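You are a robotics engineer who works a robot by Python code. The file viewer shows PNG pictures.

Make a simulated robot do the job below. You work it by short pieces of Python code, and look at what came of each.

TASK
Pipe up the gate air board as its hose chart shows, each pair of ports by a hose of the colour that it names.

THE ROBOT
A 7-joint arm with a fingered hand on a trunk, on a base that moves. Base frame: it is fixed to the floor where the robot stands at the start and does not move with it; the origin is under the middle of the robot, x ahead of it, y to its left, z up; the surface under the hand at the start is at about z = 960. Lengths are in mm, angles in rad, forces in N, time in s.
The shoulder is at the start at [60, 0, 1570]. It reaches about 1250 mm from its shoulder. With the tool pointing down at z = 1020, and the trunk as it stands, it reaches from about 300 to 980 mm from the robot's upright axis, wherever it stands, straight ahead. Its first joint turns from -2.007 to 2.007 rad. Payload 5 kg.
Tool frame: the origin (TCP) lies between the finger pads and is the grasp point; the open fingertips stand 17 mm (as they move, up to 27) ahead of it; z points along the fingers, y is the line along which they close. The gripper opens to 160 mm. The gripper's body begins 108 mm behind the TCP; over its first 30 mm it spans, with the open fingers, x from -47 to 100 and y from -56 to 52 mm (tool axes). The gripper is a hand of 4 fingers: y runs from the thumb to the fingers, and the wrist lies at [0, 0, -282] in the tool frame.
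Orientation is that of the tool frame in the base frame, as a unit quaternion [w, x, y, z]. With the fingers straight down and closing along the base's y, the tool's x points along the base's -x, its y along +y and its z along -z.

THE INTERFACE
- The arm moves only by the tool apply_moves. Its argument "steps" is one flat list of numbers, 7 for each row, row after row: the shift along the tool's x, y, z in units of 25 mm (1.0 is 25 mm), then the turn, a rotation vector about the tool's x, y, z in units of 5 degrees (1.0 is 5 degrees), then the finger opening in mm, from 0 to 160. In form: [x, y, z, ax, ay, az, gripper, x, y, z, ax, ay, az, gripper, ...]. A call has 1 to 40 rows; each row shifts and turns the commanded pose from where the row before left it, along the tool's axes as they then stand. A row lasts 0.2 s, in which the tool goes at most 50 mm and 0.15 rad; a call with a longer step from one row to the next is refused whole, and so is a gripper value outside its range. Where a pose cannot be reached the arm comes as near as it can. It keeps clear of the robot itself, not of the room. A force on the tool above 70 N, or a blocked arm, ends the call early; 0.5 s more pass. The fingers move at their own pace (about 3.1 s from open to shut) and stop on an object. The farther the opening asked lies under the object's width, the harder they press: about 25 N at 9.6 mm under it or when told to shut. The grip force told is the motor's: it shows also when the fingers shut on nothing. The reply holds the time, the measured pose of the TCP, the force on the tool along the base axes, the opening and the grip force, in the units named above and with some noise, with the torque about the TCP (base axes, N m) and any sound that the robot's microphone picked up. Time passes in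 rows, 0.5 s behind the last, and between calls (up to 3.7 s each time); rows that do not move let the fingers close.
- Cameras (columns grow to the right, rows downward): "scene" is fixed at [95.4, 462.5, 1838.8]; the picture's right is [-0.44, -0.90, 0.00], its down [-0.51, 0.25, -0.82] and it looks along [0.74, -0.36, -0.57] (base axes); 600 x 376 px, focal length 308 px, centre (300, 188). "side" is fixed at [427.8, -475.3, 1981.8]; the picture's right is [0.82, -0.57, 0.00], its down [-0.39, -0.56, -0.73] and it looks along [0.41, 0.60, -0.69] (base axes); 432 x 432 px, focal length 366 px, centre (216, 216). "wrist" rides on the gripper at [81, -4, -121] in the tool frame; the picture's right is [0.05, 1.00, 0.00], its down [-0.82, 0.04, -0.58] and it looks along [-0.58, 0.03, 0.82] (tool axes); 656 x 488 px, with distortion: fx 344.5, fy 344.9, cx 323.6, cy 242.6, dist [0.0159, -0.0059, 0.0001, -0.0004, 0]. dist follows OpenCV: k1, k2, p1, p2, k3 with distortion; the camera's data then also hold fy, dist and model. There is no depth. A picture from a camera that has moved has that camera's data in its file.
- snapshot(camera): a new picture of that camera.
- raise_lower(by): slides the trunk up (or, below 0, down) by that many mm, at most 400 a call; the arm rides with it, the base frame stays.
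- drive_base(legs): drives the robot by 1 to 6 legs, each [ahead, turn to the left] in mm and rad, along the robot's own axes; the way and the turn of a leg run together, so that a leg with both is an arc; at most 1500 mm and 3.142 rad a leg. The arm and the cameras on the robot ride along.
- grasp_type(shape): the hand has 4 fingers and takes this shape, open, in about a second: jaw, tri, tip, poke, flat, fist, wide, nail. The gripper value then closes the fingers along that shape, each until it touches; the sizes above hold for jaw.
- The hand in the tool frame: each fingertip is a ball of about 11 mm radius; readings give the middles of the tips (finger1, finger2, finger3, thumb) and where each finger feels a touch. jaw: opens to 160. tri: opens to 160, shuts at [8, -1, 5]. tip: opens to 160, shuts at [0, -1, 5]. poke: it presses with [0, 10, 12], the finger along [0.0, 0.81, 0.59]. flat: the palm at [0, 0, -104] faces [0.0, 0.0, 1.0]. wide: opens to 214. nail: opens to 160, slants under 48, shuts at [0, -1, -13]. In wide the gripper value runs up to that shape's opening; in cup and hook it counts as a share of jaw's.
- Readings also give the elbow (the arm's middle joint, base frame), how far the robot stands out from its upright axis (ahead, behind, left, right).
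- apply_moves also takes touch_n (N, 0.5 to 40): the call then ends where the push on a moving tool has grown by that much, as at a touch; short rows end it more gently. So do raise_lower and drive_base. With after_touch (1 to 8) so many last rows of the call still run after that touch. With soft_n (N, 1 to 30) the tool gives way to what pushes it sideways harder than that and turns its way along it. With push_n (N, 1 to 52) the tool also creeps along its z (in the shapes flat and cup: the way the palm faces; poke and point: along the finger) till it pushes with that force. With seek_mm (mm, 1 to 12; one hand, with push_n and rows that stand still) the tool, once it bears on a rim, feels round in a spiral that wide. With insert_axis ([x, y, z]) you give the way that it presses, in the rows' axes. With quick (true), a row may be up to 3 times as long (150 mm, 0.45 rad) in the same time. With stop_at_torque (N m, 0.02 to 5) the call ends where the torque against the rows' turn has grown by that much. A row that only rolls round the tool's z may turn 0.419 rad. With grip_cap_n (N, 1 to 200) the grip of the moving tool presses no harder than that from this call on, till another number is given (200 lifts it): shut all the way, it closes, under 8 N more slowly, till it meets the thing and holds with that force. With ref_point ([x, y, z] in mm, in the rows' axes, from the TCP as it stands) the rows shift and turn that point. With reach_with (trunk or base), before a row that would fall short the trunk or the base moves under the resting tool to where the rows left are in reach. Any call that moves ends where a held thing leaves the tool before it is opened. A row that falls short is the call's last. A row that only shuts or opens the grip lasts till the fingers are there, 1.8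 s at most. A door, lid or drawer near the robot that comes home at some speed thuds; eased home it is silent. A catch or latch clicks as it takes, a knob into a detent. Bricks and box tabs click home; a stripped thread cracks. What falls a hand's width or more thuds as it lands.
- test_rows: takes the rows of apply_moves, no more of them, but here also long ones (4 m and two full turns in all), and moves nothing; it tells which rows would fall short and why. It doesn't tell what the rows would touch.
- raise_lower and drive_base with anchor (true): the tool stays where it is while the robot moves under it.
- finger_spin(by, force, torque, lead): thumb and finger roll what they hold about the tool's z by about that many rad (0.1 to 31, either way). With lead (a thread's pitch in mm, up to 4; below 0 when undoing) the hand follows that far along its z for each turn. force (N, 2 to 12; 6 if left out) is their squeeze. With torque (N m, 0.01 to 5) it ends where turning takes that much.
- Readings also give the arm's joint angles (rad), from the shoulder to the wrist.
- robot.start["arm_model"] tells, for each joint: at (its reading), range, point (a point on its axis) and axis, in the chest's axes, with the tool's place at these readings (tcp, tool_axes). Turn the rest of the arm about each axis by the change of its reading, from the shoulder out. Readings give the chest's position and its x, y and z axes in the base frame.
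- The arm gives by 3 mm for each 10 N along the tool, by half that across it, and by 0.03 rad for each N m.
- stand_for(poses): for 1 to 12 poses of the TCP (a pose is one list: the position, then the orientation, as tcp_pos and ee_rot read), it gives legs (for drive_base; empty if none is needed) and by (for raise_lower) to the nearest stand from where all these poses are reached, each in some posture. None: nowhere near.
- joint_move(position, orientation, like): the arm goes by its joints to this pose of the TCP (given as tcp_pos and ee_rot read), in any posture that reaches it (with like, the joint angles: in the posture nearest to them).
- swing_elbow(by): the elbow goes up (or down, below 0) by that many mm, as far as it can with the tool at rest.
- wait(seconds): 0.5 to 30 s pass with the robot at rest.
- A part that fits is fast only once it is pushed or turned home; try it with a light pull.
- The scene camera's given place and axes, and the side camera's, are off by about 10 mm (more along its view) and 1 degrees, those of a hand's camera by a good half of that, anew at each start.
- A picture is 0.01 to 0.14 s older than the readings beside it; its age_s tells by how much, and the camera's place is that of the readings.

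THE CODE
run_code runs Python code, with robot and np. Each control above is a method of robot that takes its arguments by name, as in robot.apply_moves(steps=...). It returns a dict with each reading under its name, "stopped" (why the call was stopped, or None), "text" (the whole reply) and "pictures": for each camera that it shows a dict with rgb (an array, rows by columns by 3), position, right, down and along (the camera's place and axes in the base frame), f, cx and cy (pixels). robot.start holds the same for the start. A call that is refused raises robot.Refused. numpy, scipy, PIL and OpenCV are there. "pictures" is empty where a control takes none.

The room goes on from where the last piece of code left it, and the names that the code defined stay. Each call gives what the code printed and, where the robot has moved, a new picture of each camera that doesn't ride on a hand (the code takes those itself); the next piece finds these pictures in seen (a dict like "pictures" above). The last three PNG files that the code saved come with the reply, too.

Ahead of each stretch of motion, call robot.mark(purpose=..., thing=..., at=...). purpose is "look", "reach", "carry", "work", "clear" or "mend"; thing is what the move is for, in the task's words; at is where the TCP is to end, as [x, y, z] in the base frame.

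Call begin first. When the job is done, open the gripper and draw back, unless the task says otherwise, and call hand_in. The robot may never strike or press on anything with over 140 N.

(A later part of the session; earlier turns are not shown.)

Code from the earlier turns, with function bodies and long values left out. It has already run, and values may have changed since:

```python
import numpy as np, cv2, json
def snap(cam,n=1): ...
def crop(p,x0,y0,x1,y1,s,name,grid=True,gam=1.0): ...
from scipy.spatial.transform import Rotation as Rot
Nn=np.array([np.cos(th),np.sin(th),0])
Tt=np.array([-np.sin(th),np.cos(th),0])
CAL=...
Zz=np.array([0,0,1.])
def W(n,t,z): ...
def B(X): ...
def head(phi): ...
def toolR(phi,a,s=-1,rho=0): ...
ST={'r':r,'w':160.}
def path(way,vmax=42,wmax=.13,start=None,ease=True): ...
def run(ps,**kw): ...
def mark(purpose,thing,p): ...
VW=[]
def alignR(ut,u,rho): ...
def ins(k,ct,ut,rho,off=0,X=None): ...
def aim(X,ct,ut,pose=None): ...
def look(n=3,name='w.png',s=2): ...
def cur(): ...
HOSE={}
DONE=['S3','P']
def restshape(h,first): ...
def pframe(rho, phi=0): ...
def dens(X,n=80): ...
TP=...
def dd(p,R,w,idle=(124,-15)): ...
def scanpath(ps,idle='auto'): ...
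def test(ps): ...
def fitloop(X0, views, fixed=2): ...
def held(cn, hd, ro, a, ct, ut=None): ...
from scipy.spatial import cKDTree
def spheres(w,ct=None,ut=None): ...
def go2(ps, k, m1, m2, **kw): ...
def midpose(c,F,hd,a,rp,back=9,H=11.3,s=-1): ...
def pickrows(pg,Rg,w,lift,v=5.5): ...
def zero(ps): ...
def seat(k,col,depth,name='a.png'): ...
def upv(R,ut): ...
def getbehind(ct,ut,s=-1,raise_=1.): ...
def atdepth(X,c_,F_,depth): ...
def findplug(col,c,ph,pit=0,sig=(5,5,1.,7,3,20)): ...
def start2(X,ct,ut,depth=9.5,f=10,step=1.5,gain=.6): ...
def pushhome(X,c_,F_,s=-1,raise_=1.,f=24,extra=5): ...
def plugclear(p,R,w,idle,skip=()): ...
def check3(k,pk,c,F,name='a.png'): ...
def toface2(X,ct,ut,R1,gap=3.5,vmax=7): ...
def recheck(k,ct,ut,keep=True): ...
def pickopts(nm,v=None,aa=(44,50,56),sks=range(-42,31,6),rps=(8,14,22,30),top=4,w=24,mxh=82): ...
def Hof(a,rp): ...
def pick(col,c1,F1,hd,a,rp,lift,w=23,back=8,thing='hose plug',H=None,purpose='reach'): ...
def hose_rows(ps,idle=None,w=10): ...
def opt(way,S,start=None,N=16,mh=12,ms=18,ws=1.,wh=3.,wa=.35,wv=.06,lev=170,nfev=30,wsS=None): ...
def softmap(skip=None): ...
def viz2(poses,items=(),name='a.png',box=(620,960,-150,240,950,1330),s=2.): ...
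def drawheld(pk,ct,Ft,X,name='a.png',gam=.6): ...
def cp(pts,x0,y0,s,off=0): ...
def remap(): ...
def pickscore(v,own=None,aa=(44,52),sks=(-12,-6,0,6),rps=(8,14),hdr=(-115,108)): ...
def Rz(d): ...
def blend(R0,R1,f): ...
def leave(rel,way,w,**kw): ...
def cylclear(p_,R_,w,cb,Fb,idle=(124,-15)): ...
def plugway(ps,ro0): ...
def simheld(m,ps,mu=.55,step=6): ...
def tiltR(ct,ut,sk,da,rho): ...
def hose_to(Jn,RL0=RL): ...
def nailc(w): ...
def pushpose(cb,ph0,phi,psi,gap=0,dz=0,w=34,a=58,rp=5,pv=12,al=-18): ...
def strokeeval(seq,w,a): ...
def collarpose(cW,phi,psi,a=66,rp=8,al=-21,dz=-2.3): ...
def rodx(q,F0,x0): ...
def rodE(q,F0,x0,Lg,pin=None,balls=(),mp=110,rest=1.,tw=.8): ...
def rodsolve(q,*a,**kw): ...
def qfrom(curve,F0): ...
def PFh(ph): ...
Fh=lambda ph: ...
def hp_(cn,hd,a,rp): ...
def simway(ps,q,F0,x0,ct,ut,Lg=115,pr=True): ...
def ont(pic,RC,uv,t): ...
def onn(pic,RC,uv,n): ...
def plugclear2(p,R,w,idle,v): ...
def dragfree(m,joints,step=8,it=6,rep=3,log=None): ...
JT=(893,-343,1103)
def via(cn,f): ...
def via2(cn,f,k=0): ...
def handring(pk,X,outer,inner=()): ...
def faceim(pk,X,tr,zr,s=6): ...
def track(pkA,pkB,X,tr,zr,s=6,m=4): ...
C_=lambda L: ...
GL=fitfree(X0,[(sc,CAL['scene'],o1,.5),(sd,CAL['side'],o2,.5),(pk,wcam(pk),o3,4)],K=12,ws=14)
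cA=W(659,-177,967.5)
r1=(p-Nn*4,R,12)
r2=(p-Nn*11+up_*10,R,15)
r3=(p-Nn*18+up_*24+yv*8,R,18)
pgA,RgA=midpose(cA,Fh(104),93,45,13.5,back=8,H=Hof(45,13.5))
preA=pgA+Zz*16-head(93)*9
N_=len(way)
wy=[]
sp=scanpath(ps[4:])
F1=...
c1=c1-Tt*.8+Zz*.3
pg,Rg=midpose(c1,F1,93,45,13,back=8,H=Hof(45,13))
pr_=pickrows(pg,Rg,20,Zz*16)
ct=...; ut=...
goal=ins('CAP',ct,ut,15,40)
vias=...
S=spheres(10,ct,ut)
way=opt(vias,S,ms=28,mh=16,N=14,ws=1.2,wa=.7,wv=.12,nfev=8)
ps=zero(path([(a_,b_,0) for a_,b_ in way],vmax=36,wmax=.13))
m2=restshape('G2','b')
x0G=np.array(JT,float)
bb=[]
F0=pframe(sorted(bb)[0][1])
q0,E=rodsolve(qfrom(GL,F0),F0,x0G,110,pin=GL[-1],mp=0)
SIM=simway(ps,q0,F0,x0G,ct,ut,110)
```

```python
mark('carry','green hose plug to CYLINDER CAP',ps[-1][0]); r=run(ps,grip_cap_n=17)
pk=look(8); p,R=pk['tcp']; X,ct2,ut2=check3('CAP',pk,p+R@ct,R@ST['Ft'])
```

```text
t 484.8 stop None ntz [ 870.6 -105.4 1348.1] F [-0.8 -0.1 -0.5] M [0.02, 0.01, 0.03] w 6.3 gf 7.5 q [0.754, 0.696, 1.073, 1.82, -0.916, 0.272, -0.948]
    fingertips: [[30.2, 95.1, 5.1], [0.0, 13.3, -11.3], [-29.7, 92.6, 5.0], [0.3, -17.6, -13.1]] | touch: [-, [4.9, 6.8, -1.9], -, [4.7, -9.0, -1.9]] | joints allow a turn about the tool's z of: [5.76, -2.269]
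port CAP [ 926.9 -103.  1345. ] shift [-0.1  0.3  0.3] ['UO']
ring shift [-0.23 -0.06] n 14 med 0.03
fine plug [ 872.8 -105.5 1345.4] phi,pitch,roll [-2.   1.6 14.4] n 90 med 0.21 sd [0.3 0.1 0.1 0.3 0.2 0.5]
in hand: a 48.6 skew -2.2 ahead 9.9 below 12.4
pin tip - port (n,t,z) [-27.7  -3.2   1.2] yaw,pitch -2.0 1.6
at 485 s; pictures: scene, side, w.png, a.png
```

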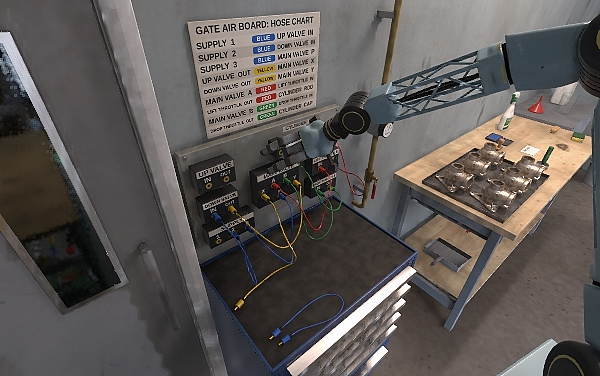

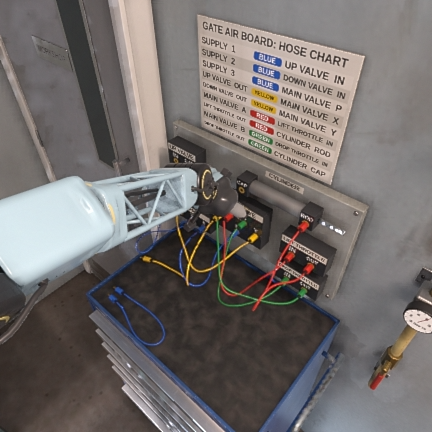

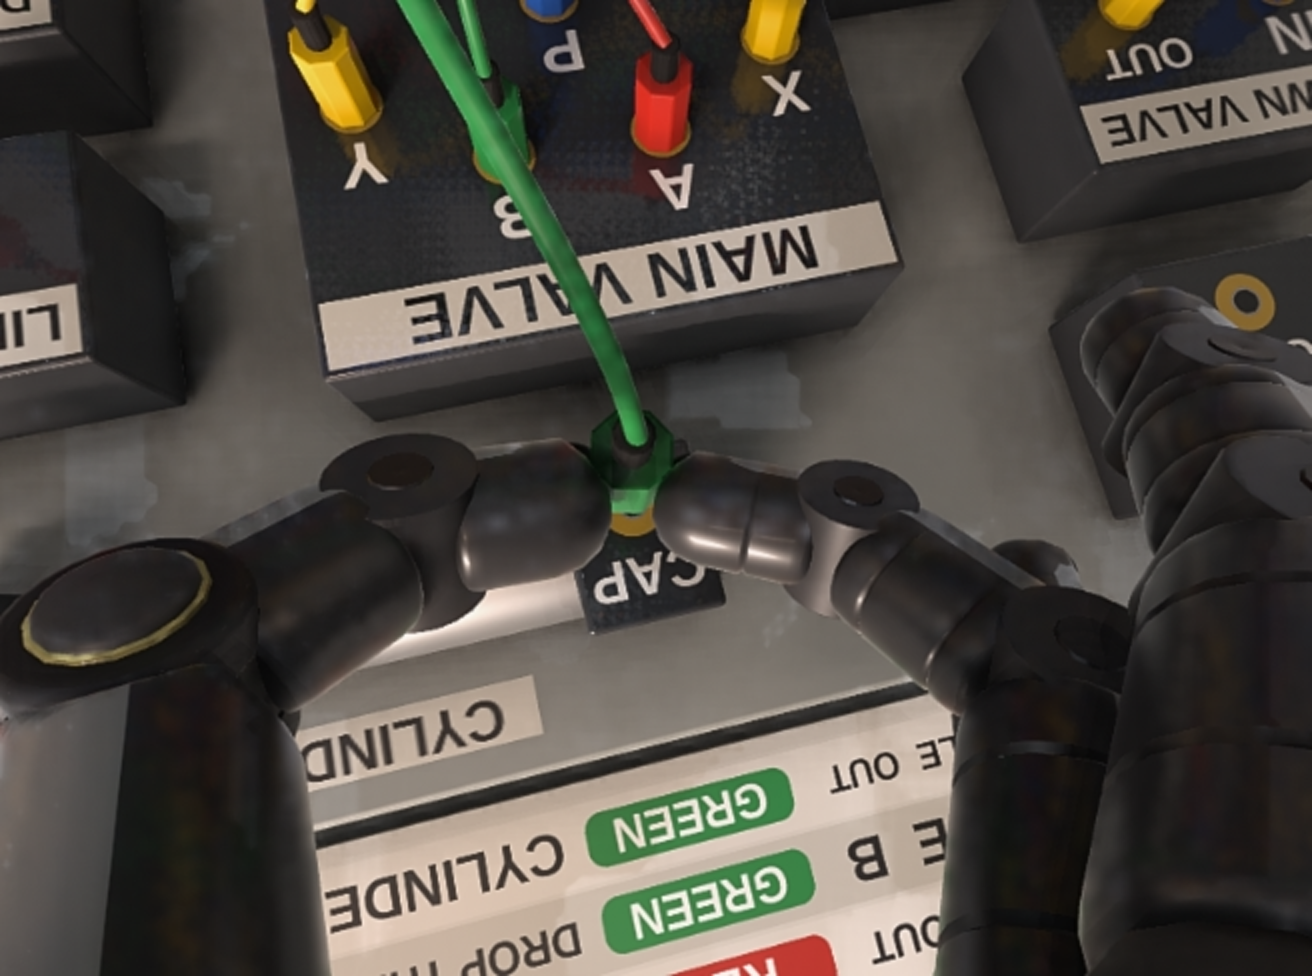

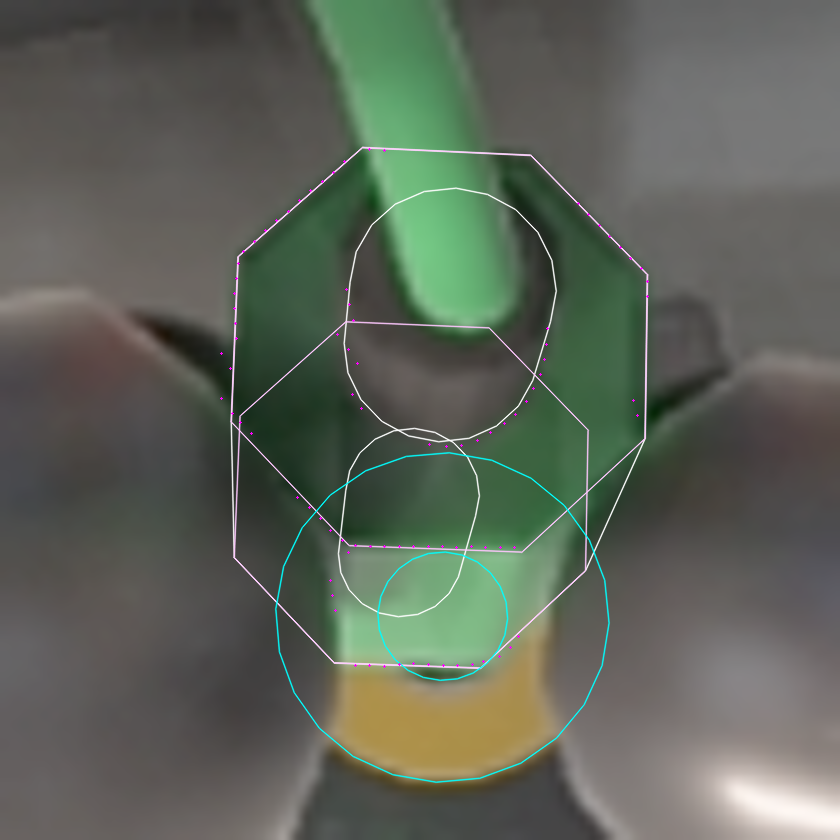

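```python
ct,ut=ct2,ut2; pkA=pk; XA=X.copy(); R1=alignR(ut,Nn,15)
r=toface2(X,ct,ut,R1,gap=3.5)
X,ct2,ut2=recheck('CAP',ct,ut); pk=VW[-1]
d=track(pkA,pk,XA,(-14,14),(12,30)); print(B(X-XA).round(2)); aim(XA+Tt*d[0]+Zz*d[1],ct,ut)
```

```text
t 486.4 stop None ntz [ 896.  -102.4 1347.8] F [-0.3  0.6 -0.2] M [0.01, 0.0, 0.01] w 6.2 gf 7.6 q [0.71, 0.756, 1.087, 1.731, -0.915, 0.37, -1.014]
    fingertips: [[30.2, 95.1, 5.1], [-0.4, 14.1, -10.1], [-29.6, 94.5, 5.0], [0.3, -17.6, -13.1]] | touch: [-, [4.6, 6.9, -2.9], -, [5.3, -8.5, -2.5]] | joints allow a turn about the tool's z of: [5.585, -2.269]
no rings
ring shift [-0.73 -0.67] n 14 med 0.04
fine plug [ 896.3 -103.1 1343. ] phi,pitch,roll [ 0.4  0.6 11.9] n 98 med 0.22 sd [0.3 0.1 0.1 0.3 0.1 0.5]
in hand: a 48.9 skew -1.5 ahead 9.3 below 12.1
pin tip - port (n,t,z) [-4.3  1.  -0.9] yaw,pitch 0.4 0.6
plug moved in hand by 0.4 | old plug pose: pin tip - port (n,t,z) [-4.2  0.8 -1.1] yaw,pitch -0.2 0.1
track [-0.83 -0.83] 0.93
[ 0.1  -0.8  -0.86]
pin tip - port (n,t,z) [-4.1  0.8 -1.2] yaw,pitch -0.2 0.1
at 486 s; pictures: scene, side, a.png
```

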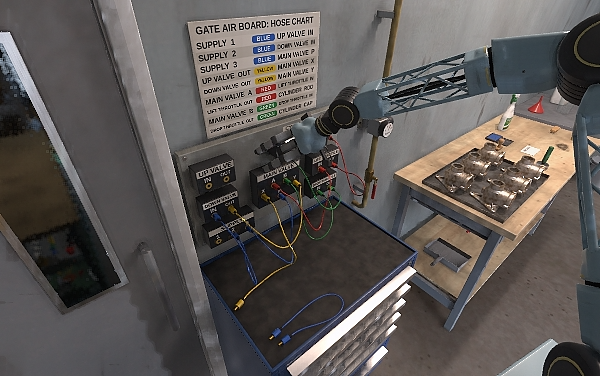

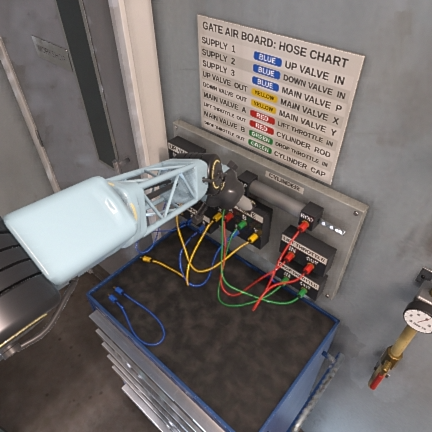

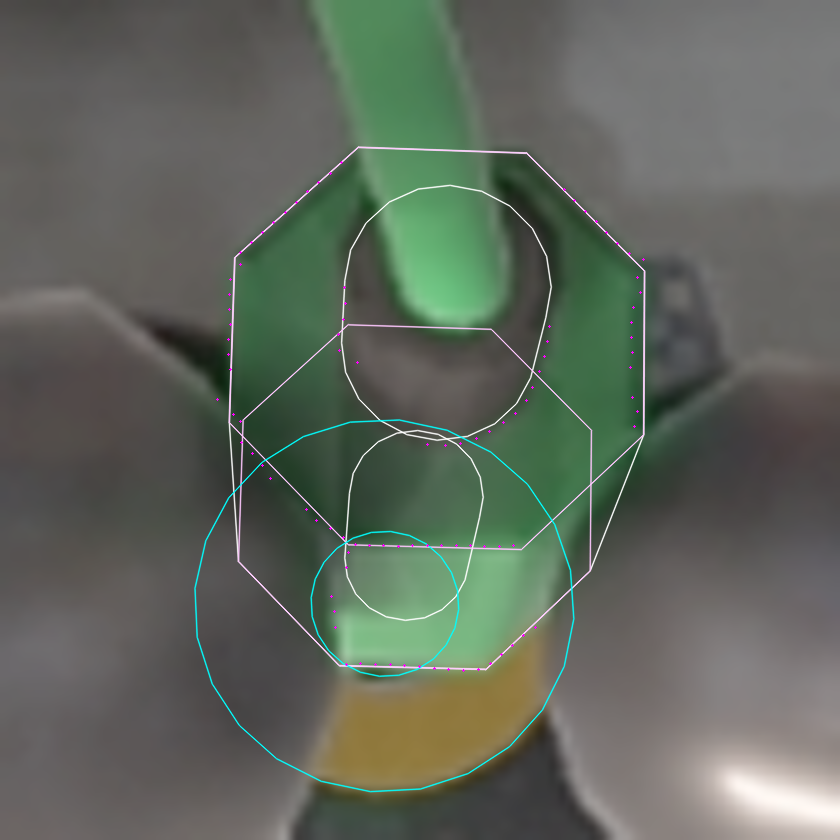

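```python
ct,ut=(ct+ct2)/2,(ut+ut2)/np.linalg.norm(ut+ut2)
mark('work','green hose plug into CYLINDER CAP',X+Nn*9.3-cur()[1]@(ct+ut*26.4)); dep=start2(X,ct,ut,depth=9.2,f=9)
pk=look(6); aim(X,ct,ut); drawheld(pk,ct,ST['Ft'],X)
```

```text
t 488.5 stop None ntz [ 907.3 -103.9 1348.5] F [-3.  -0.5  0. ] M [-0.03, -0.02, 0.05] w 6.3 gf 17.0 q [0.693, 0.775, 1.086, 1.693, -0.911, 0.393, -1.026]
    fingertips: [[29.7, 95.2, 4.4], [-0.4, 14.1, -10.1], [-29.6, 94.5, 5.0], [0.5, -16.6, -14.0]] | touch: [-, [4.3, 6.9, -2.2], -, [4.9, -9.4, -1.3]] | joints allow a turn about the tool's z of: [5.585, -2.094]
depth about 8.5
pin tip - port (n,t,z) [ 9.4 -0.7  1.4] yaw,pitch -0.1 0.4
at 489 s; pictures: scene, side, w.png, a.png
```

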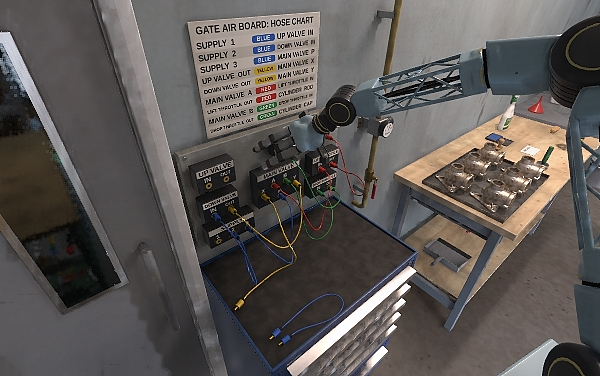

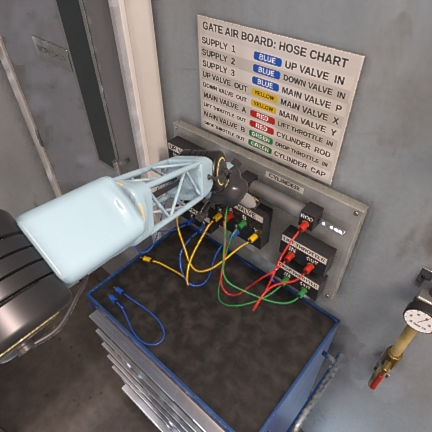

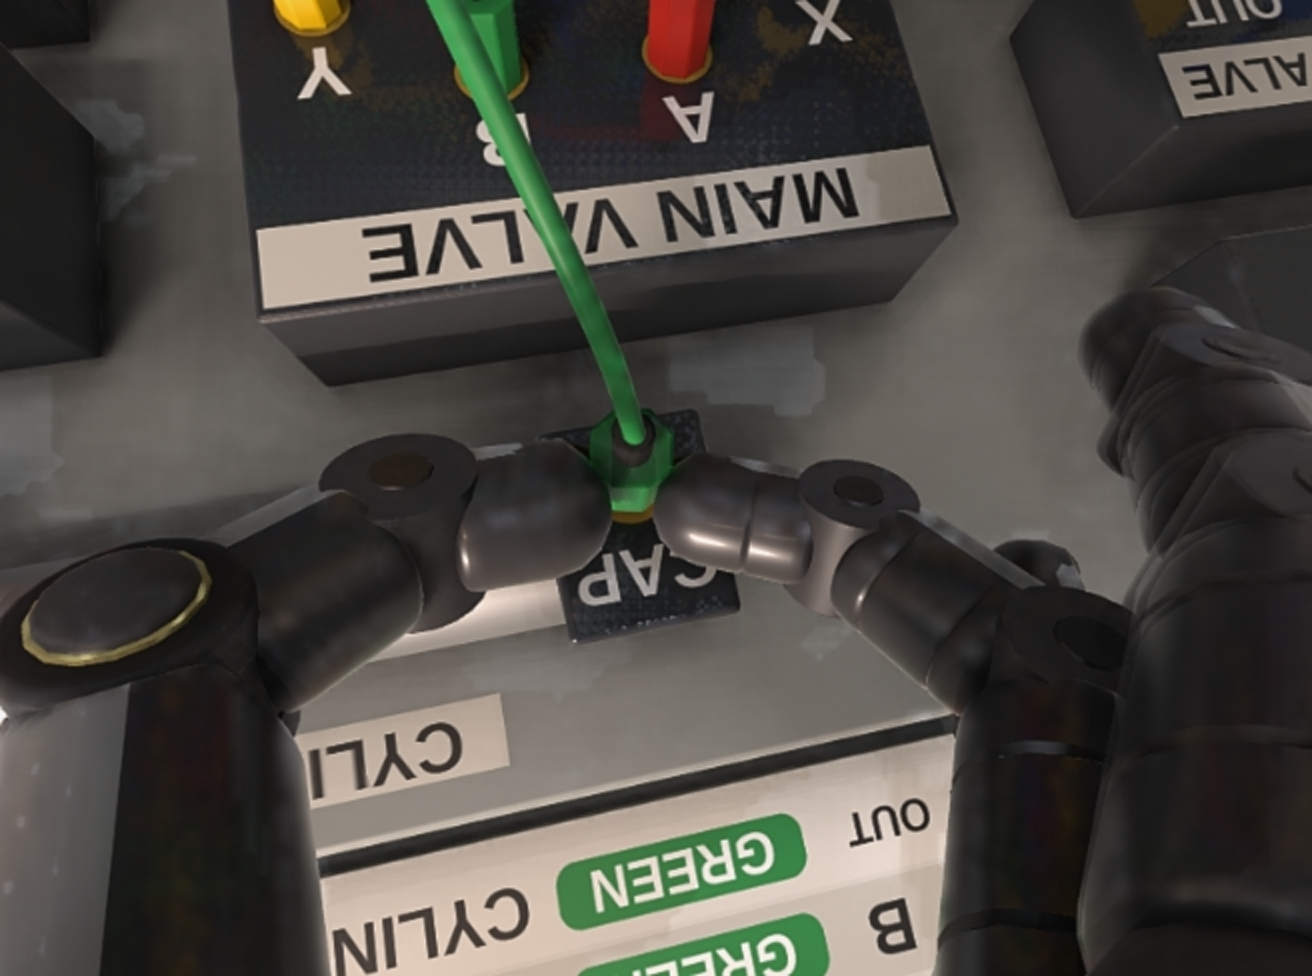

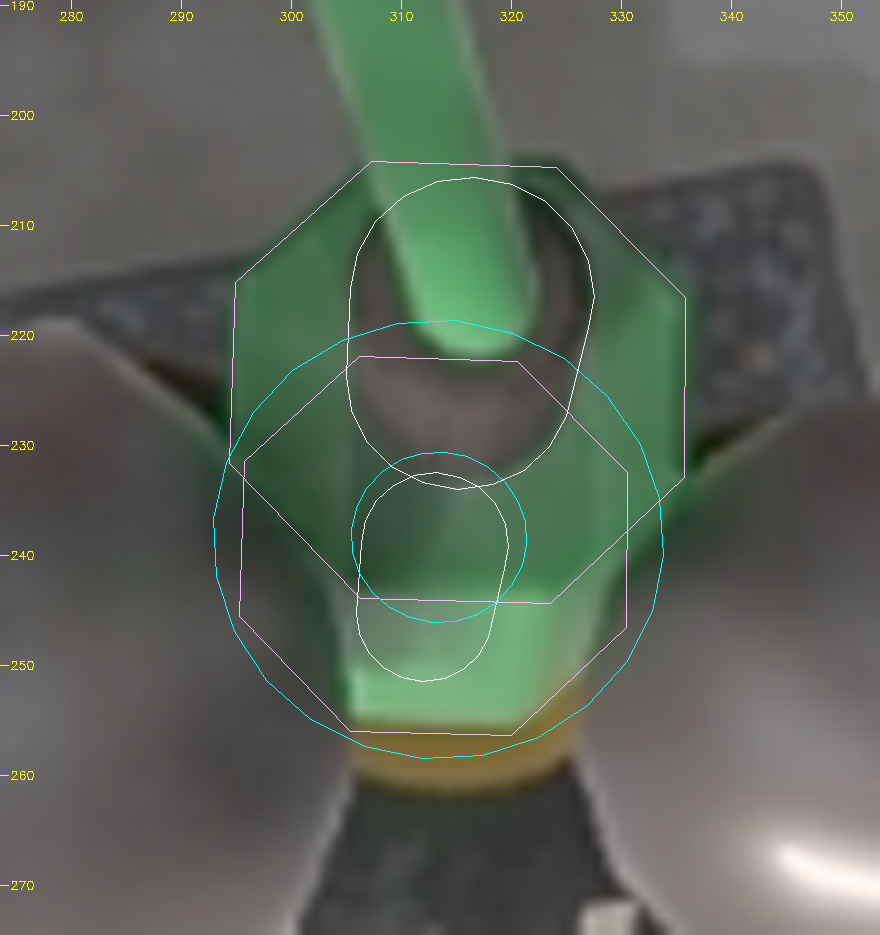

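```python
ps=getbehind(ct,ut); r=run(ps,grip_cap_n=17)
X,c_,F_=seat('CAP','G',6.8)
```

```text
shift [-19.4   1.   -7. ]
t 492.4 stop None ntz [ 889.9 -103.1 1340. ] F [-0.2  0.5 -0.3] M [-0.01, -0.01, 0.0] w 5.3 gf 0.1 q [0.714, 0.745, 1.075, 1.752, -0.915, 0.349, -1.007]
    fingertips: [[29.4, 123.7, -13.5], [-0.6, 12.6, -12.0], [-30.1, 119.9, -10.9], [-0.4, -16.7, -14.8]] | joints allow a turn about the tool's z of: [5.76, -2.269]
port CAP [ 927.  -102.9 1345.9] shift [-0.   0.3  1.2] ['UO']
fine plug [ 908.8 -103.6 1344.8] phi,pitch,roll [ 0.2  3.2 12.1] n 59 med 0.17 sd [0.5 0.2 0.1 0.3 0.2 0.9]
tip-port [ 8.2 -0.5  0.3] back face in tool [-6.8 -0.8  3.9] pinch y -0.6
at 492 s; pictures: scene, side, w.png, a.png
```

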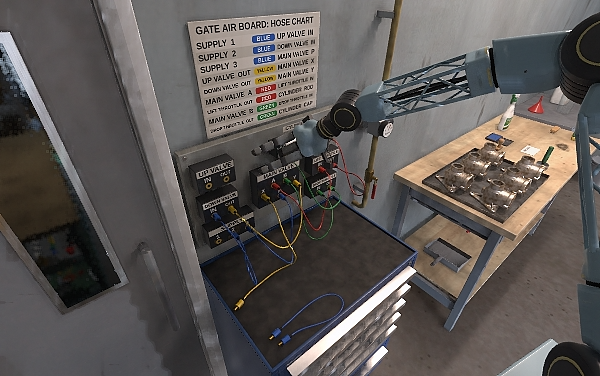

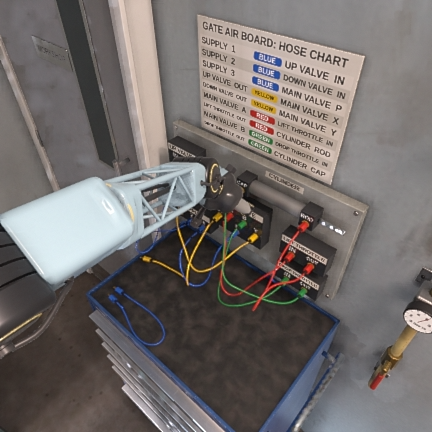

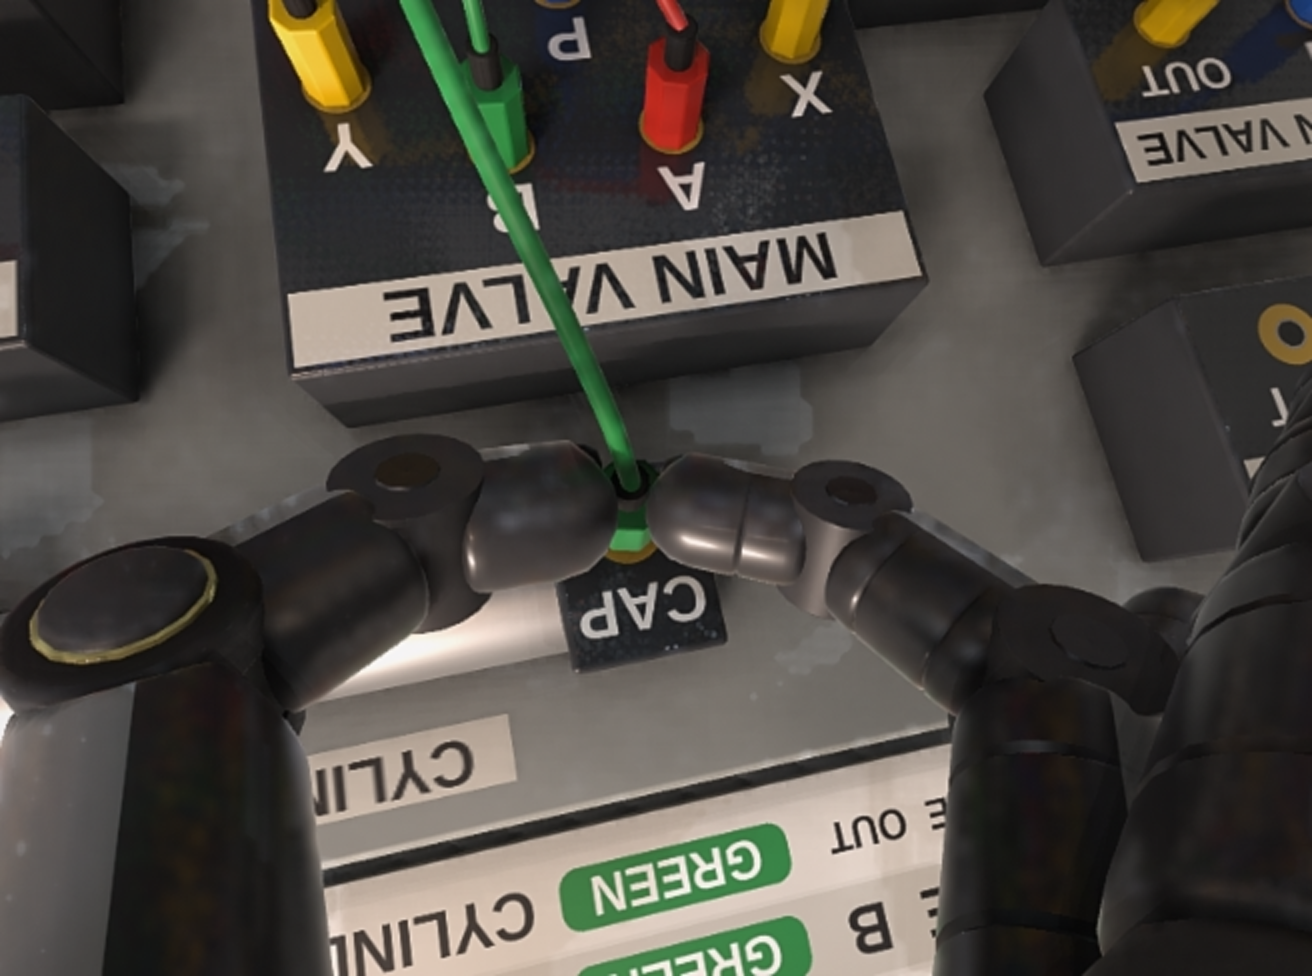

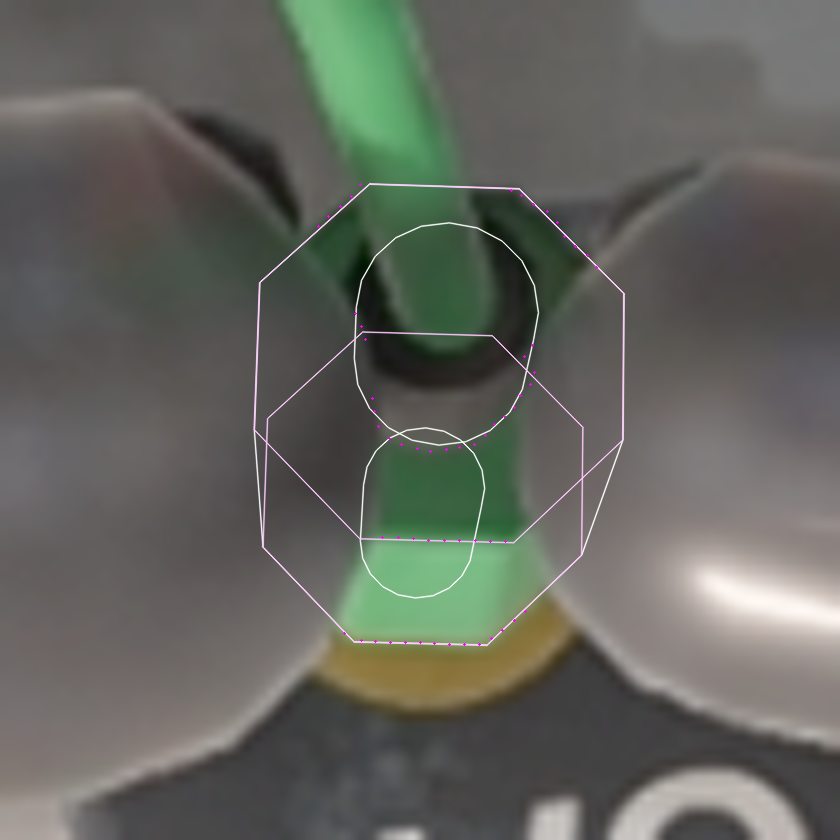

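```python
ok=pushhome(X,atdepth(X,c_,F_,7.2),F_); print(ok)
pk=look(4)
sc=snap('scene',6); sd=snap('side',6); pc=sc; pd_=sd
crop(sc,190,130,370,320,5,'sc.png'); crop(sd,110,170,330,330,5,'sd.png')
```

```text
gap 1.0 side [-0.   0.3 -1.9] axis [-0.   1.  -0.2] push 13.0
t 494.6 stop None ntz [ 899.4 -102.6 1342.4] F [-11.1  -1.8  -0.1] M [0.04, -0.08, -0.1] w 5.6 gf 0.0 q [0.693, 0.761, 1.066, 1.723, -0.915, 0.363, -1.011]
    fingertips: [[29.3, 121.8, -13.6], [-0.6, 12.6, -12.0], [-28.9, 121.7, -13.2], [0.7, -14.5, -13.8]] | touch: [-, -, -, [-7.0, -6.7, -3.3]] | joints allow a turn about the tool's z of: [5.585, -2.269] | heard: snap
True
at 495 s; pictures: scene, side, w.png, sc.png, sd.png
```

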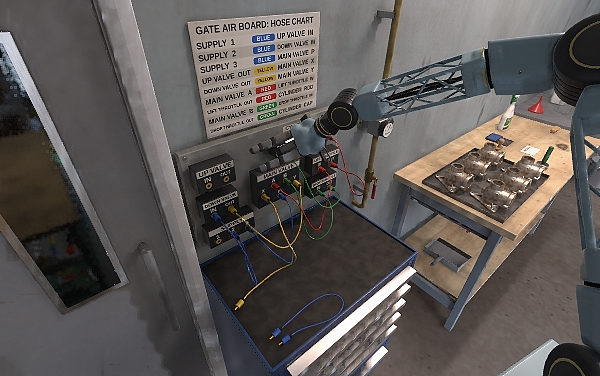

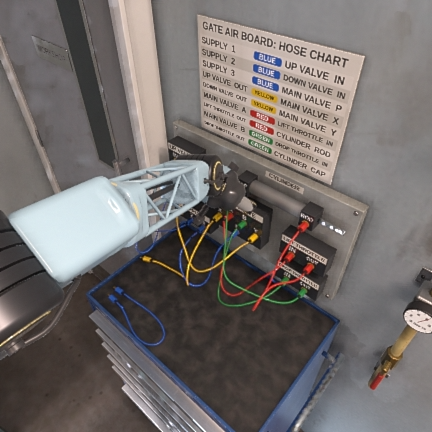

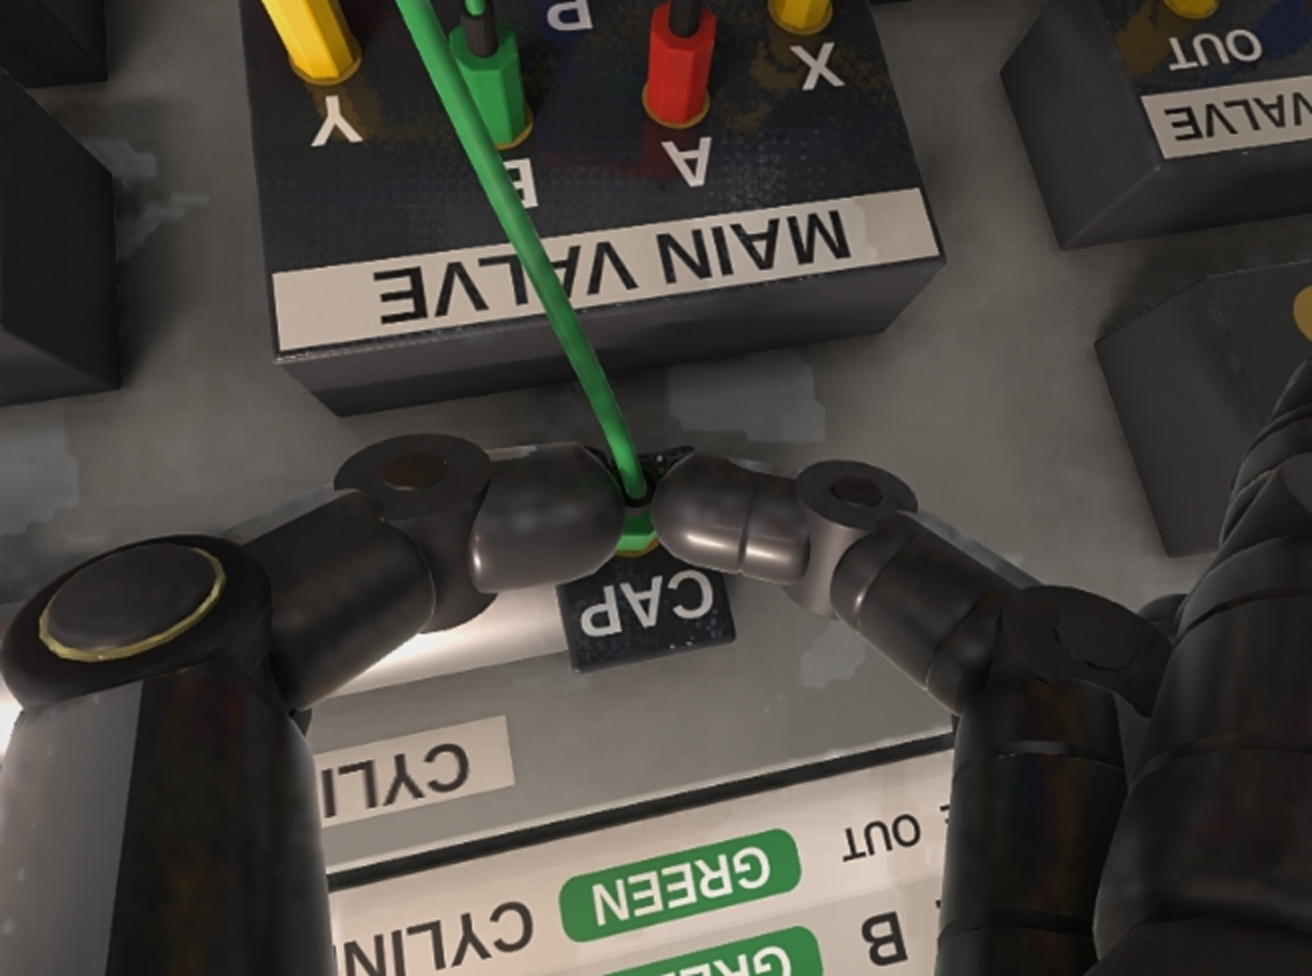

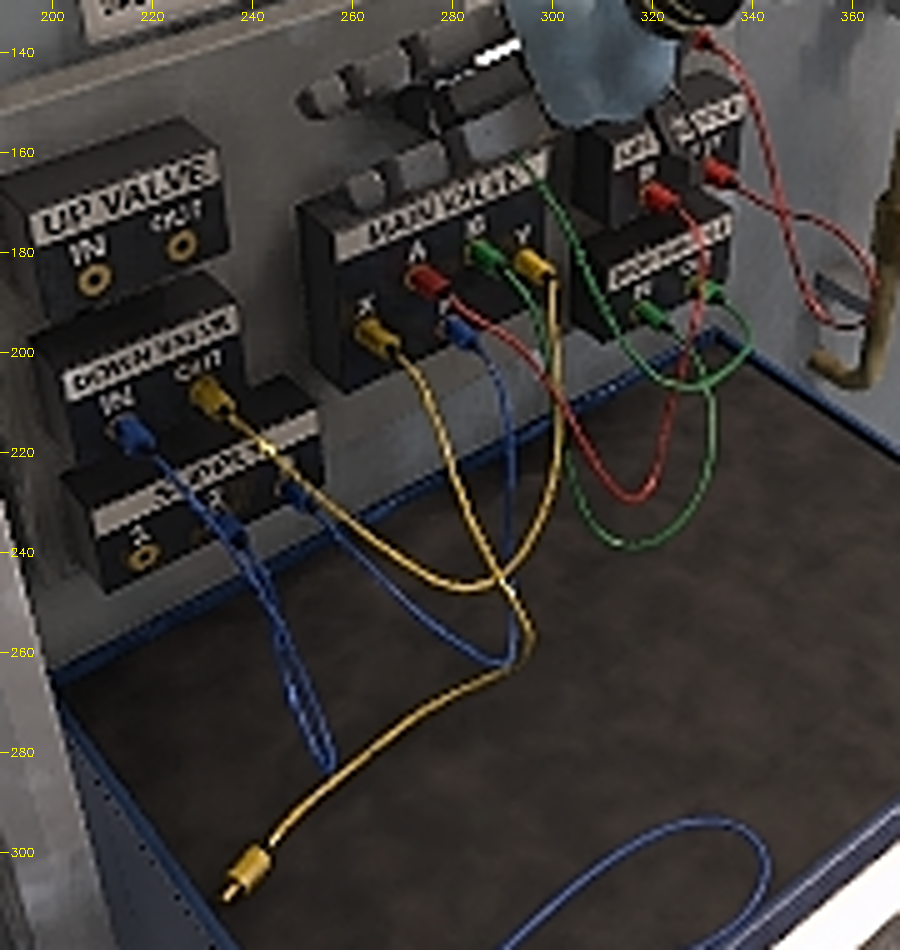

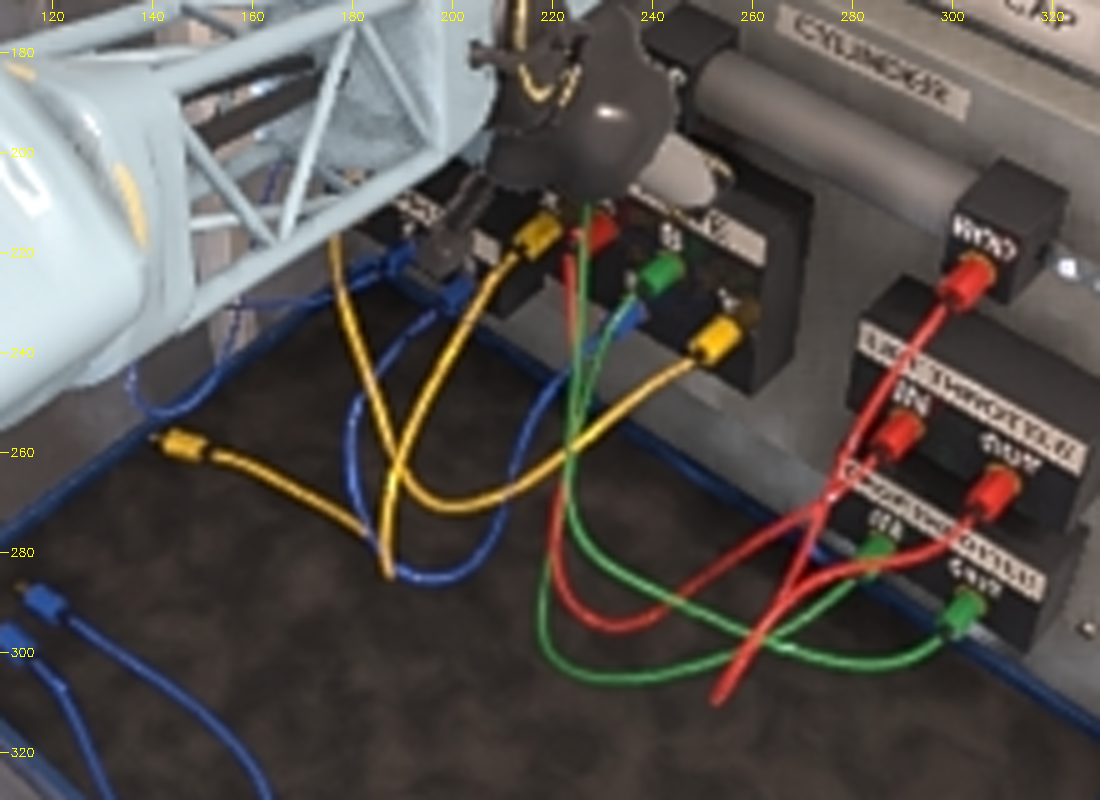

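```python
DONE.append('CAP')
S1_=lambda L:cp(L,190,130,5,0); S2_=lambda L:cp(L,110,170,5,0)
X0=SIM[-1].copy(); X0+=np.linspace(0,1,len(X0))[:,None]**2*(np.array([893,-103.3,1344.8])-X0[-1])
HOSE['TC']=fitloop(X0,[(sc,CAL['scene'],S1_([(735,310),(749,335),(740,365),(712,384),(680,387),(650,372),(620,332),(592,280),(565,222),(535,178)])),(sd,CAL['side'],S2_([(940,635),(905,658),(865,665),(810,657),(750,635),(680,603),(620,572),(585,540),(572,490),(575,420),(582,330),(585,220)]))])
HOSE['SP']=fitloop(HOSE['SP'],[(sc,CAL['scene'],S1_([(320,515),(370,565),(420,615),(470,652),(500,665),(511,650),(510,560),(512,460),(503,400),(487,358)])),(sd,CAL['side'],S2_([(425,320),(385,355),(358,400),(350,450),(357,500),(378,550),(405,575),(440,580),(475,565),(498,530),(513,470),(532,410),(565,370)]))])
print(HOSE['TC'][::8].round(),HOSE['SP'][::8].round(),HOSE['SD'][::8].round(),HOSE['XL'][::6].round(),HOSE['DY'][::8].round(),sep='\n')
remap(); softmap('Y2a'); pickopts('Y2a',aa=(44,50,56),sks=(-28,-22,-16,-10),rps=(4,7,10),w=22,mxh=104,top=8)
```

```text
rms px 0.26 length 461.0
rms px 0.18 length 509.0
[[ 893. -343. 1103.]
 [ 852. -327. 1109.]
 [ 822. -296. 1122.]
 [ 798. -260. 1141.]
 [ 780. -217. 1157.]
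 [ 779. -173. 1173.]
 [ 804. -148. 1210.]
 [ 824. -136. 1252.]
 [ 837. -124. 1293.]
 [ 858. -113. 1325.]]
[[ 915.   47. 1104.]
 [ 861.   46. 1103.]
 [ 818.   41. 1092.]
 [ 789.   25. 1064.]
 [ 774.   -3. 1026.]
 [ 786.  -36.  992.]
 [ 817.  -62. 1009.]
 [ 832.  -72. 1063.]
 [ 838.  -78. 1123.]
 [ 863.  -88. 1165.]]
[[ 915.  102. 1104.]
 [ 875.  104. 1107.]
 [ 833.  114. 1114.]
 [ 790.  138. 1129.]
 [ 743.  159. 1131.]
 [ 718.  161. 1100.]
 [ 734.  143. 1079.]
 [ 769.  135. 1098.]
 [ 807.  135. 1150.]
 [ 864.  149. 1202.]]
[[ 895.  -26. 1204.]
 [ 872.  -27. 1195.]
 [ 849.  -25. 1174.]
 [ 828.  -23. 1149.]
 [ 807.  -21. 1123.]
 [ 788.  -21. 1097.]
 [ 771.  -27. 1072.]
 [ 760.  -32. 1047.]
 [ 759.  -26. 1024.]
 [ 773.   -6. 1005.]
 [ 787.   25.  991.]]
[[ 915.   98. 1214.]
 [ 864.   91. 1203.]
 [ 835.   72. 1170.]
 [ 818.   41. 1126.]
 [ 803.    6. 1083.]
 [ 793.  -35. 1068.]
 [ 802.  -80. 1092.]
 [ 824. -114. 1137.]
 [ 853. -136. 1170.]
 [ 882. -153. 1196.]]
Y2a (773, 185, 113)
    0.7 (50, 85, 10, (13, 'f1', 'tray'), (-13, 'wrist', 'DY'), (6, 'f1', 'B1a'))
    -0.3 (56, 85, 7, (9, 'f1', 'tray'), (-17, 'body', 'SD'), (3, 'f1', 'B1a'))
    -1.3 (44, 85, 7, (4, 'f1', 'tray'), (-11, 'wrist', 'XL'), (-1, 'f1', 'B1a'))
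    -3.7 (56, 97, 4, (2, 'f1', 'tray'), (-22, 'wrist', 'DY'), (10, 'f1', 'B1a'))
    -3.8 (50, 97, 7, (6, 'f1', 'tray'), (-30, 'wrist', 'DY'), (12, 'f1', 'B1a'))
    -7.8 (44, 97, 7, (4, 'f1', 'tray'), (-39, 'wrist', 'XL'), (10, 'f1', 'B1a'))
at 495 s; pictures: none, as the robot has not moved
```

```python
cY=W(773,185,967.5)
for a_,hd,rp in ((50,97,7),(52,97,6),(54,97,5.5),(52,94,6.5)):
    pg,Rg=midpose(cY,Fh(113),hd,a_,rp,back=8,H=Hof(a_,rp)); hose_rows([(pg,Rg,22)],(124,-15),22); print('   ',dd(pg,Rg,22)[0])
pgY,RgY=midpose(cY,Fh(113),97,52,6.5,back=8,H=Hof(52,6.5)); preY=pgY+Zz*14-head(97)*10
p,R=cur(); up_=upv(R,R.T@Nn)
r1=(p-Nn*4,R,12); r2=(p-Nn*15+up_*8,R,15); r3=(p-Nn*36+up_*16,R,18)
vias=[(W(770,-60,1310),toolR(25,50,-1,10)),(W(660,30,1150),toolR(65,52,-1,8)),(W(660,105,1025),toolR(88,52,-1,8)),(W(715,145,992),toolR(94,52,-1,7)),(preY,RgY)]
way=opt(vias,spheres(22),start=r3[:2],ms=18,N=18,ws=.6,wa=.7,wv=.14,nfev=5)
ps=leave([r1,r2],[r3]+way,22,vmax=40,wmax=.14)
hose_rows(ps,(124,-15),22); test(ps); print([plugclear(p_,R_,22,(124,-15))[0] for p_,R_,_ in ps[-8:]])
```

```text
[772. 185. 968.] hd 105 pit 49 {'SP': (-3, 'wrist'), 'SD': (-10, 'body'), 'DY': (-32, 'wrist'), 'XL': (-16, 'wrist')} (5, 'f1', 'tray')
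    [(5, 'f1', 'tray'), (22, 'nails', 'rimL')]
[772. 185. 968.] hd 105 pit 52 {'SP': (4, 'wrist'), 'SD': (-14, 'body'), 'DY': (-30, 'wrist'), 'XL': (-5, 'wrist')} (4, 'f1', 'tray')
    [(4, 'f1', 'tray'), (22, 'nails', 'rimL')]
[772. 184. 968.] hd 105 pit 54 {'SP': (6, 'cam'), 'SD': (-17, 'body'), 'DY': (-28, 'wrist'), 'XL': (4, 'wrist')} (4, 'f1', 'tray')
    [(4, 'f1', 'tray'), (23, 'nails', 'rimL')]
[772. 185. 968.] hd 102 pit 52 {'SP': (5, 'wrist'), 'SD': (-14, 'body'), 'DY': (-25, 'wrist'), 'XL': (-3, 'wrist')} (5, 'f1', 'tray')
    [(5, 'f1', 'tray'), (23, 'nails', 'rimL')]
opt 4640 -> 2445 it 4
[ 895. -103. 1342.] hd 16 pit 46 {'TC': (9, 'f2')} (3, 'f2', 'plugCAP')
[ 884. -105. 1350.] hd 16 pit 46 {'TC': (9, 'nails')} (7, 'nails', 'plugCAP')
[ 868. -106. 1355.] hd 16 pit 46 {'TC': (14, 'nails')} (22, 'nails', 'plugCAP')
[ 847.  -94. 1342.] hd 20 pit 47 {'TC': (14, 'nails')} (40, 'nails', 'plugCAP')
[ 824.  -75. 1321.] hd 26 pit 49 {'TC': (17, 'th')} (61, 'th', 'plugCAP')
[ 803.  -56. 1298.] hd 33 pit 50 {'TC': (22, 'th')} (77, 'th', 'plugCAP')
[ 783.  -37. 1273.] hd 40 pit 52 {} (93, 'th', 'plugCAP')
[ 764.  -17. 1247.] hd 47 pit 53 {} (99, 'f2', 'tray')
[ 748.    2. 1220.] hd 53 pit 54 {} (99, 'f2', 'tray')
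[ 733.   23. 1191.] hd 60 pit 55 {} (99, 'f2', 'tray')
[ 721.   44. 1161.] hd 66 pit 55 {} (99, 'f2', 'tray')
[ 716.   66. 1129.] hd 71 pit 56 {} (99, 'f2', 'tray')
[ 716.   87. 1097.] hd 75 pit 56 {} (99, 'f2', 'tray')
[ 722.  109. 1066.] hd 79 pit 56 {} (91, 'f1', 'tray')
[ 736.  131. 1037.] hd 84 pit 56 {} (62, 'f1', 'tray')
[ 753.  152. 1010.] hd 92 pit 55 {'SP': (5, 'body'), 'SD': (8, 'body'), 'DY': (6, 'body'), 'XL': (8, 'cam')} (38, 'f1', 'tray')
[767. 168. 991.] hd 101 pit 53 {'SP': (-12, 'cam'), 'SD': (-9, 'body'), 'DY': (-4, 'wrist'), 'XL': (11, 'wrist')} (24, 'f1', 'tray')
[773. 175. 982.] hd 105 pit 52 {'SP': (-4, 'cam'), 'SD': (-15, 'body'), 'DY': (-22, 'wrist'), 'XL': (-6, 'wrist')} (19, 'f1', 'tray')
18 rows [(-22, 'wrist', 'DY', 17), (-15, 'body', 'SD', 17), (-12, 'cam', 'SP', 16), (-2, 'nails', 'plugCAP', 0), (5, 'f2', 'TC', 0), (19, 'f1', 'tray', 17)] 
  every row is in reach
fingertips at the last pose, as now bent (base frame): [[609.0, 282.0, 987.0], [703.0, 344.0, 992.0], [596.0, 327.0, 1024.0], [729.0, 352.0, 991.0]]
[(187, 'f1', 'B1b'), (152, 'f1', 'B1b'), (116, 'f1', 'B1b'), (81, 'f1', 'B1b'), (53, 'f1', 'B1b'), (29, 'f1', 'B1a'), (14, 'nails', 'Y2a'), (6, 'nails', 'Y2a')]
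at 495 s; pictures: scene, side
```

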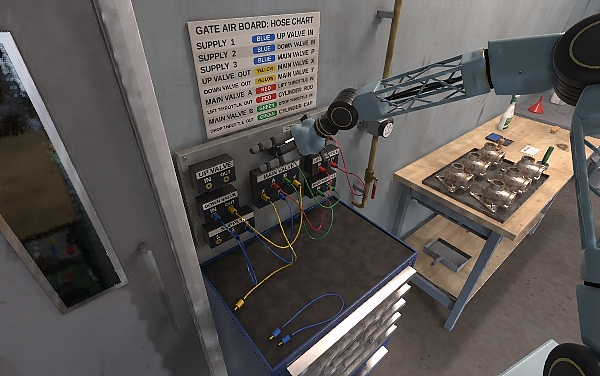

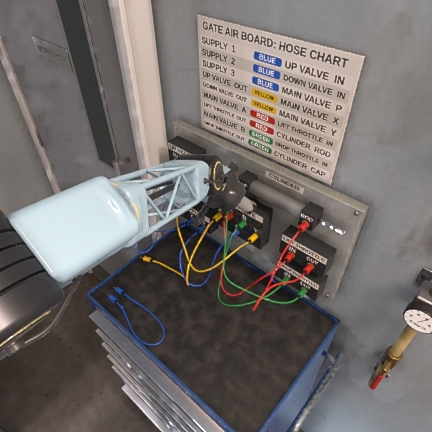

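```python
pgY,RgY=midpose(cY,Fh(113),97,55,6,back=8,H=Hof(55,6)); preY=pgY+Zz*16-head(97)*4
vias=[(W(790,-55,1305),toolR(25,51,-1,10)),(W(710,35,1185),toolR(55,55,-1,8)),(W(690,115,1065),toolR(78,57,-1,8)),(W(725,163,1003),toolR(90,57,-1,6)),(preY,RgY)]
ps=leave([r1,r2],[r3]+vias,22,vmax=40,wmax=.14)
# ease the last stretch
k=len(ps)-4; ps=ps[:k]+leave([ps[k]],[(q_[0],q_[1]) for q_ in ps[k+1:]],22,vmax=20,wmax=.08)
hose_rows(ps,(124,-15),22); test(ps); print([plugclear(p_,R_,22,(124,-15))[0] for p_,R_,_ in ps[-8:]])
viz2([(pgY,RgY,22,(124,-15))],box=(600,960,-150,260,950,1300),s=1.6)
```

```text
[ 895. -103. 1342.] hd 16 pit 46 {'TC': (9, 'f2')} (3, 'f2', 'plugCAP')
[ 884. -105. 1350.] hd 16 pit 46 {'TC': (9, 'nails')} (7, 'nails', 'plugCAP')
[ 868. -106. 1355.] hd 16 pit 46 {'TC': (14, 'nails')} (22, 'nails', 'plugCAP')
[ 846.  -95. 1346.] hd 21 pit 47 {'TC': (16, 'nails')} (40, 'nails', 'plugCAP')
[ 823.  -78. 1329.] hd 27 pit 48 {'TC': (22, 'th')} (62, 'nails', 'plugCAP')
[ 799.  -62. 1312.] hd 34 pit 49 {} (78, 'th', 'plugCAP')
[ 779.  -43. 1288.] hd 41 pit 50 {} (95, 'th', 'plugCAP')
[ 761.  -22. 1261.] hd 47 pit 51 {} (99, 'f2', 'tray')
[ 743.   -2. 1234.] hd 54 pit 52 {} (99, 'f2', 'tray')
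[ 725.   19. 1207.] hd 61 pit 53 {} (99, 'f2', 'tray')
[ 709.   39. 1179.] hd 67 pit 54 {} (99, 'f2', 'tray')
[ 704.   60. 1147.] hd 74 pit 55 {} (99, 'f2', 'tray')
[ 698.   82. 1115.] hd 80 pit 55 {} (99, 'f2', 'tray')
[ 693.  103. 1083.] hd 86 pit 56 {} (99, 'f2', 'tray')
[ 697.  124. 1053.] hd 92 pit 56 {'SD': (22, 'th')} (88, 'f1', 'rimF')
[ 712.  146. 1025.] hd 96 pit 56 {'SD': (22, 'th')} (65, 'f1', 'tray')
[ 716.  150. 1020.] hd 97 pit 56 {'SD': (20, 'body')} (60, 'f1', 'tray')
[ 725.  159. 1009.] hd 99 pit 56 {'SD': (2, 'body')} (48, 'f1', 'tray')
[736. 167. 999.] hd 101 pit 56 {'SP': (10, 'cam'), 'SD': (-12, 'body'), 'DY': (24, 'body')} (37, 'f1', 'tray')
[751. 172. 993.] hd 103 pit 55 {'SP': (-10, 'cam'), 'SD': (-16, 'body'), 'DY': (10, 'wrist')} (30, 'f1', 'tray')
[766. 178. 987.] hd 105 pit 55 {'SP': (-5, 'cam'), 'SD': (-19, 'body'), 'DY': (-11, 'wrist'), 'XL': (17, 'wrist')} (24, 'f1', 'tray')
[772. 180. 984.] hd 105 pit 55 {'SP': (-4, 'cam'), 'SD': (-17, 'body'), 'DY': (-19, 'wrist'), 'XL': (12, 'wrist')} (21, 'f1', 'tray')
22 rows [(-19, 'body', 'SD', 20), (-19, 'wrist', 'DY', 21), (-10, 'cam', 'SP', 19), (-2, 'nails', 'plugCAP', 0), (5, 'f2', 'TC', 0), (21, 'f1', 'tray', 21)] 
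  every row is in reach
fingertips at the last pose, as now bent (base frame): [[607.0, 286.0, 989.0], [701.0, 349.0, 994.0], [593.0, 333.0, 1024.0], [727.0, 358.0, 993.0]]
[(83, 'f1', 'B1b'), (50, 'f1', 'B1b'), (45, 'f1', 'B1b'), (33, 'f1', 'B1b'), (25, 'f1', 'B1a'), (14, 'nails', 'Y2a'), (5, 'nails', 'Y2a'), (6, 'nails', 'Y2a')]
at 495 s; pictures: scene, side, a.png
```

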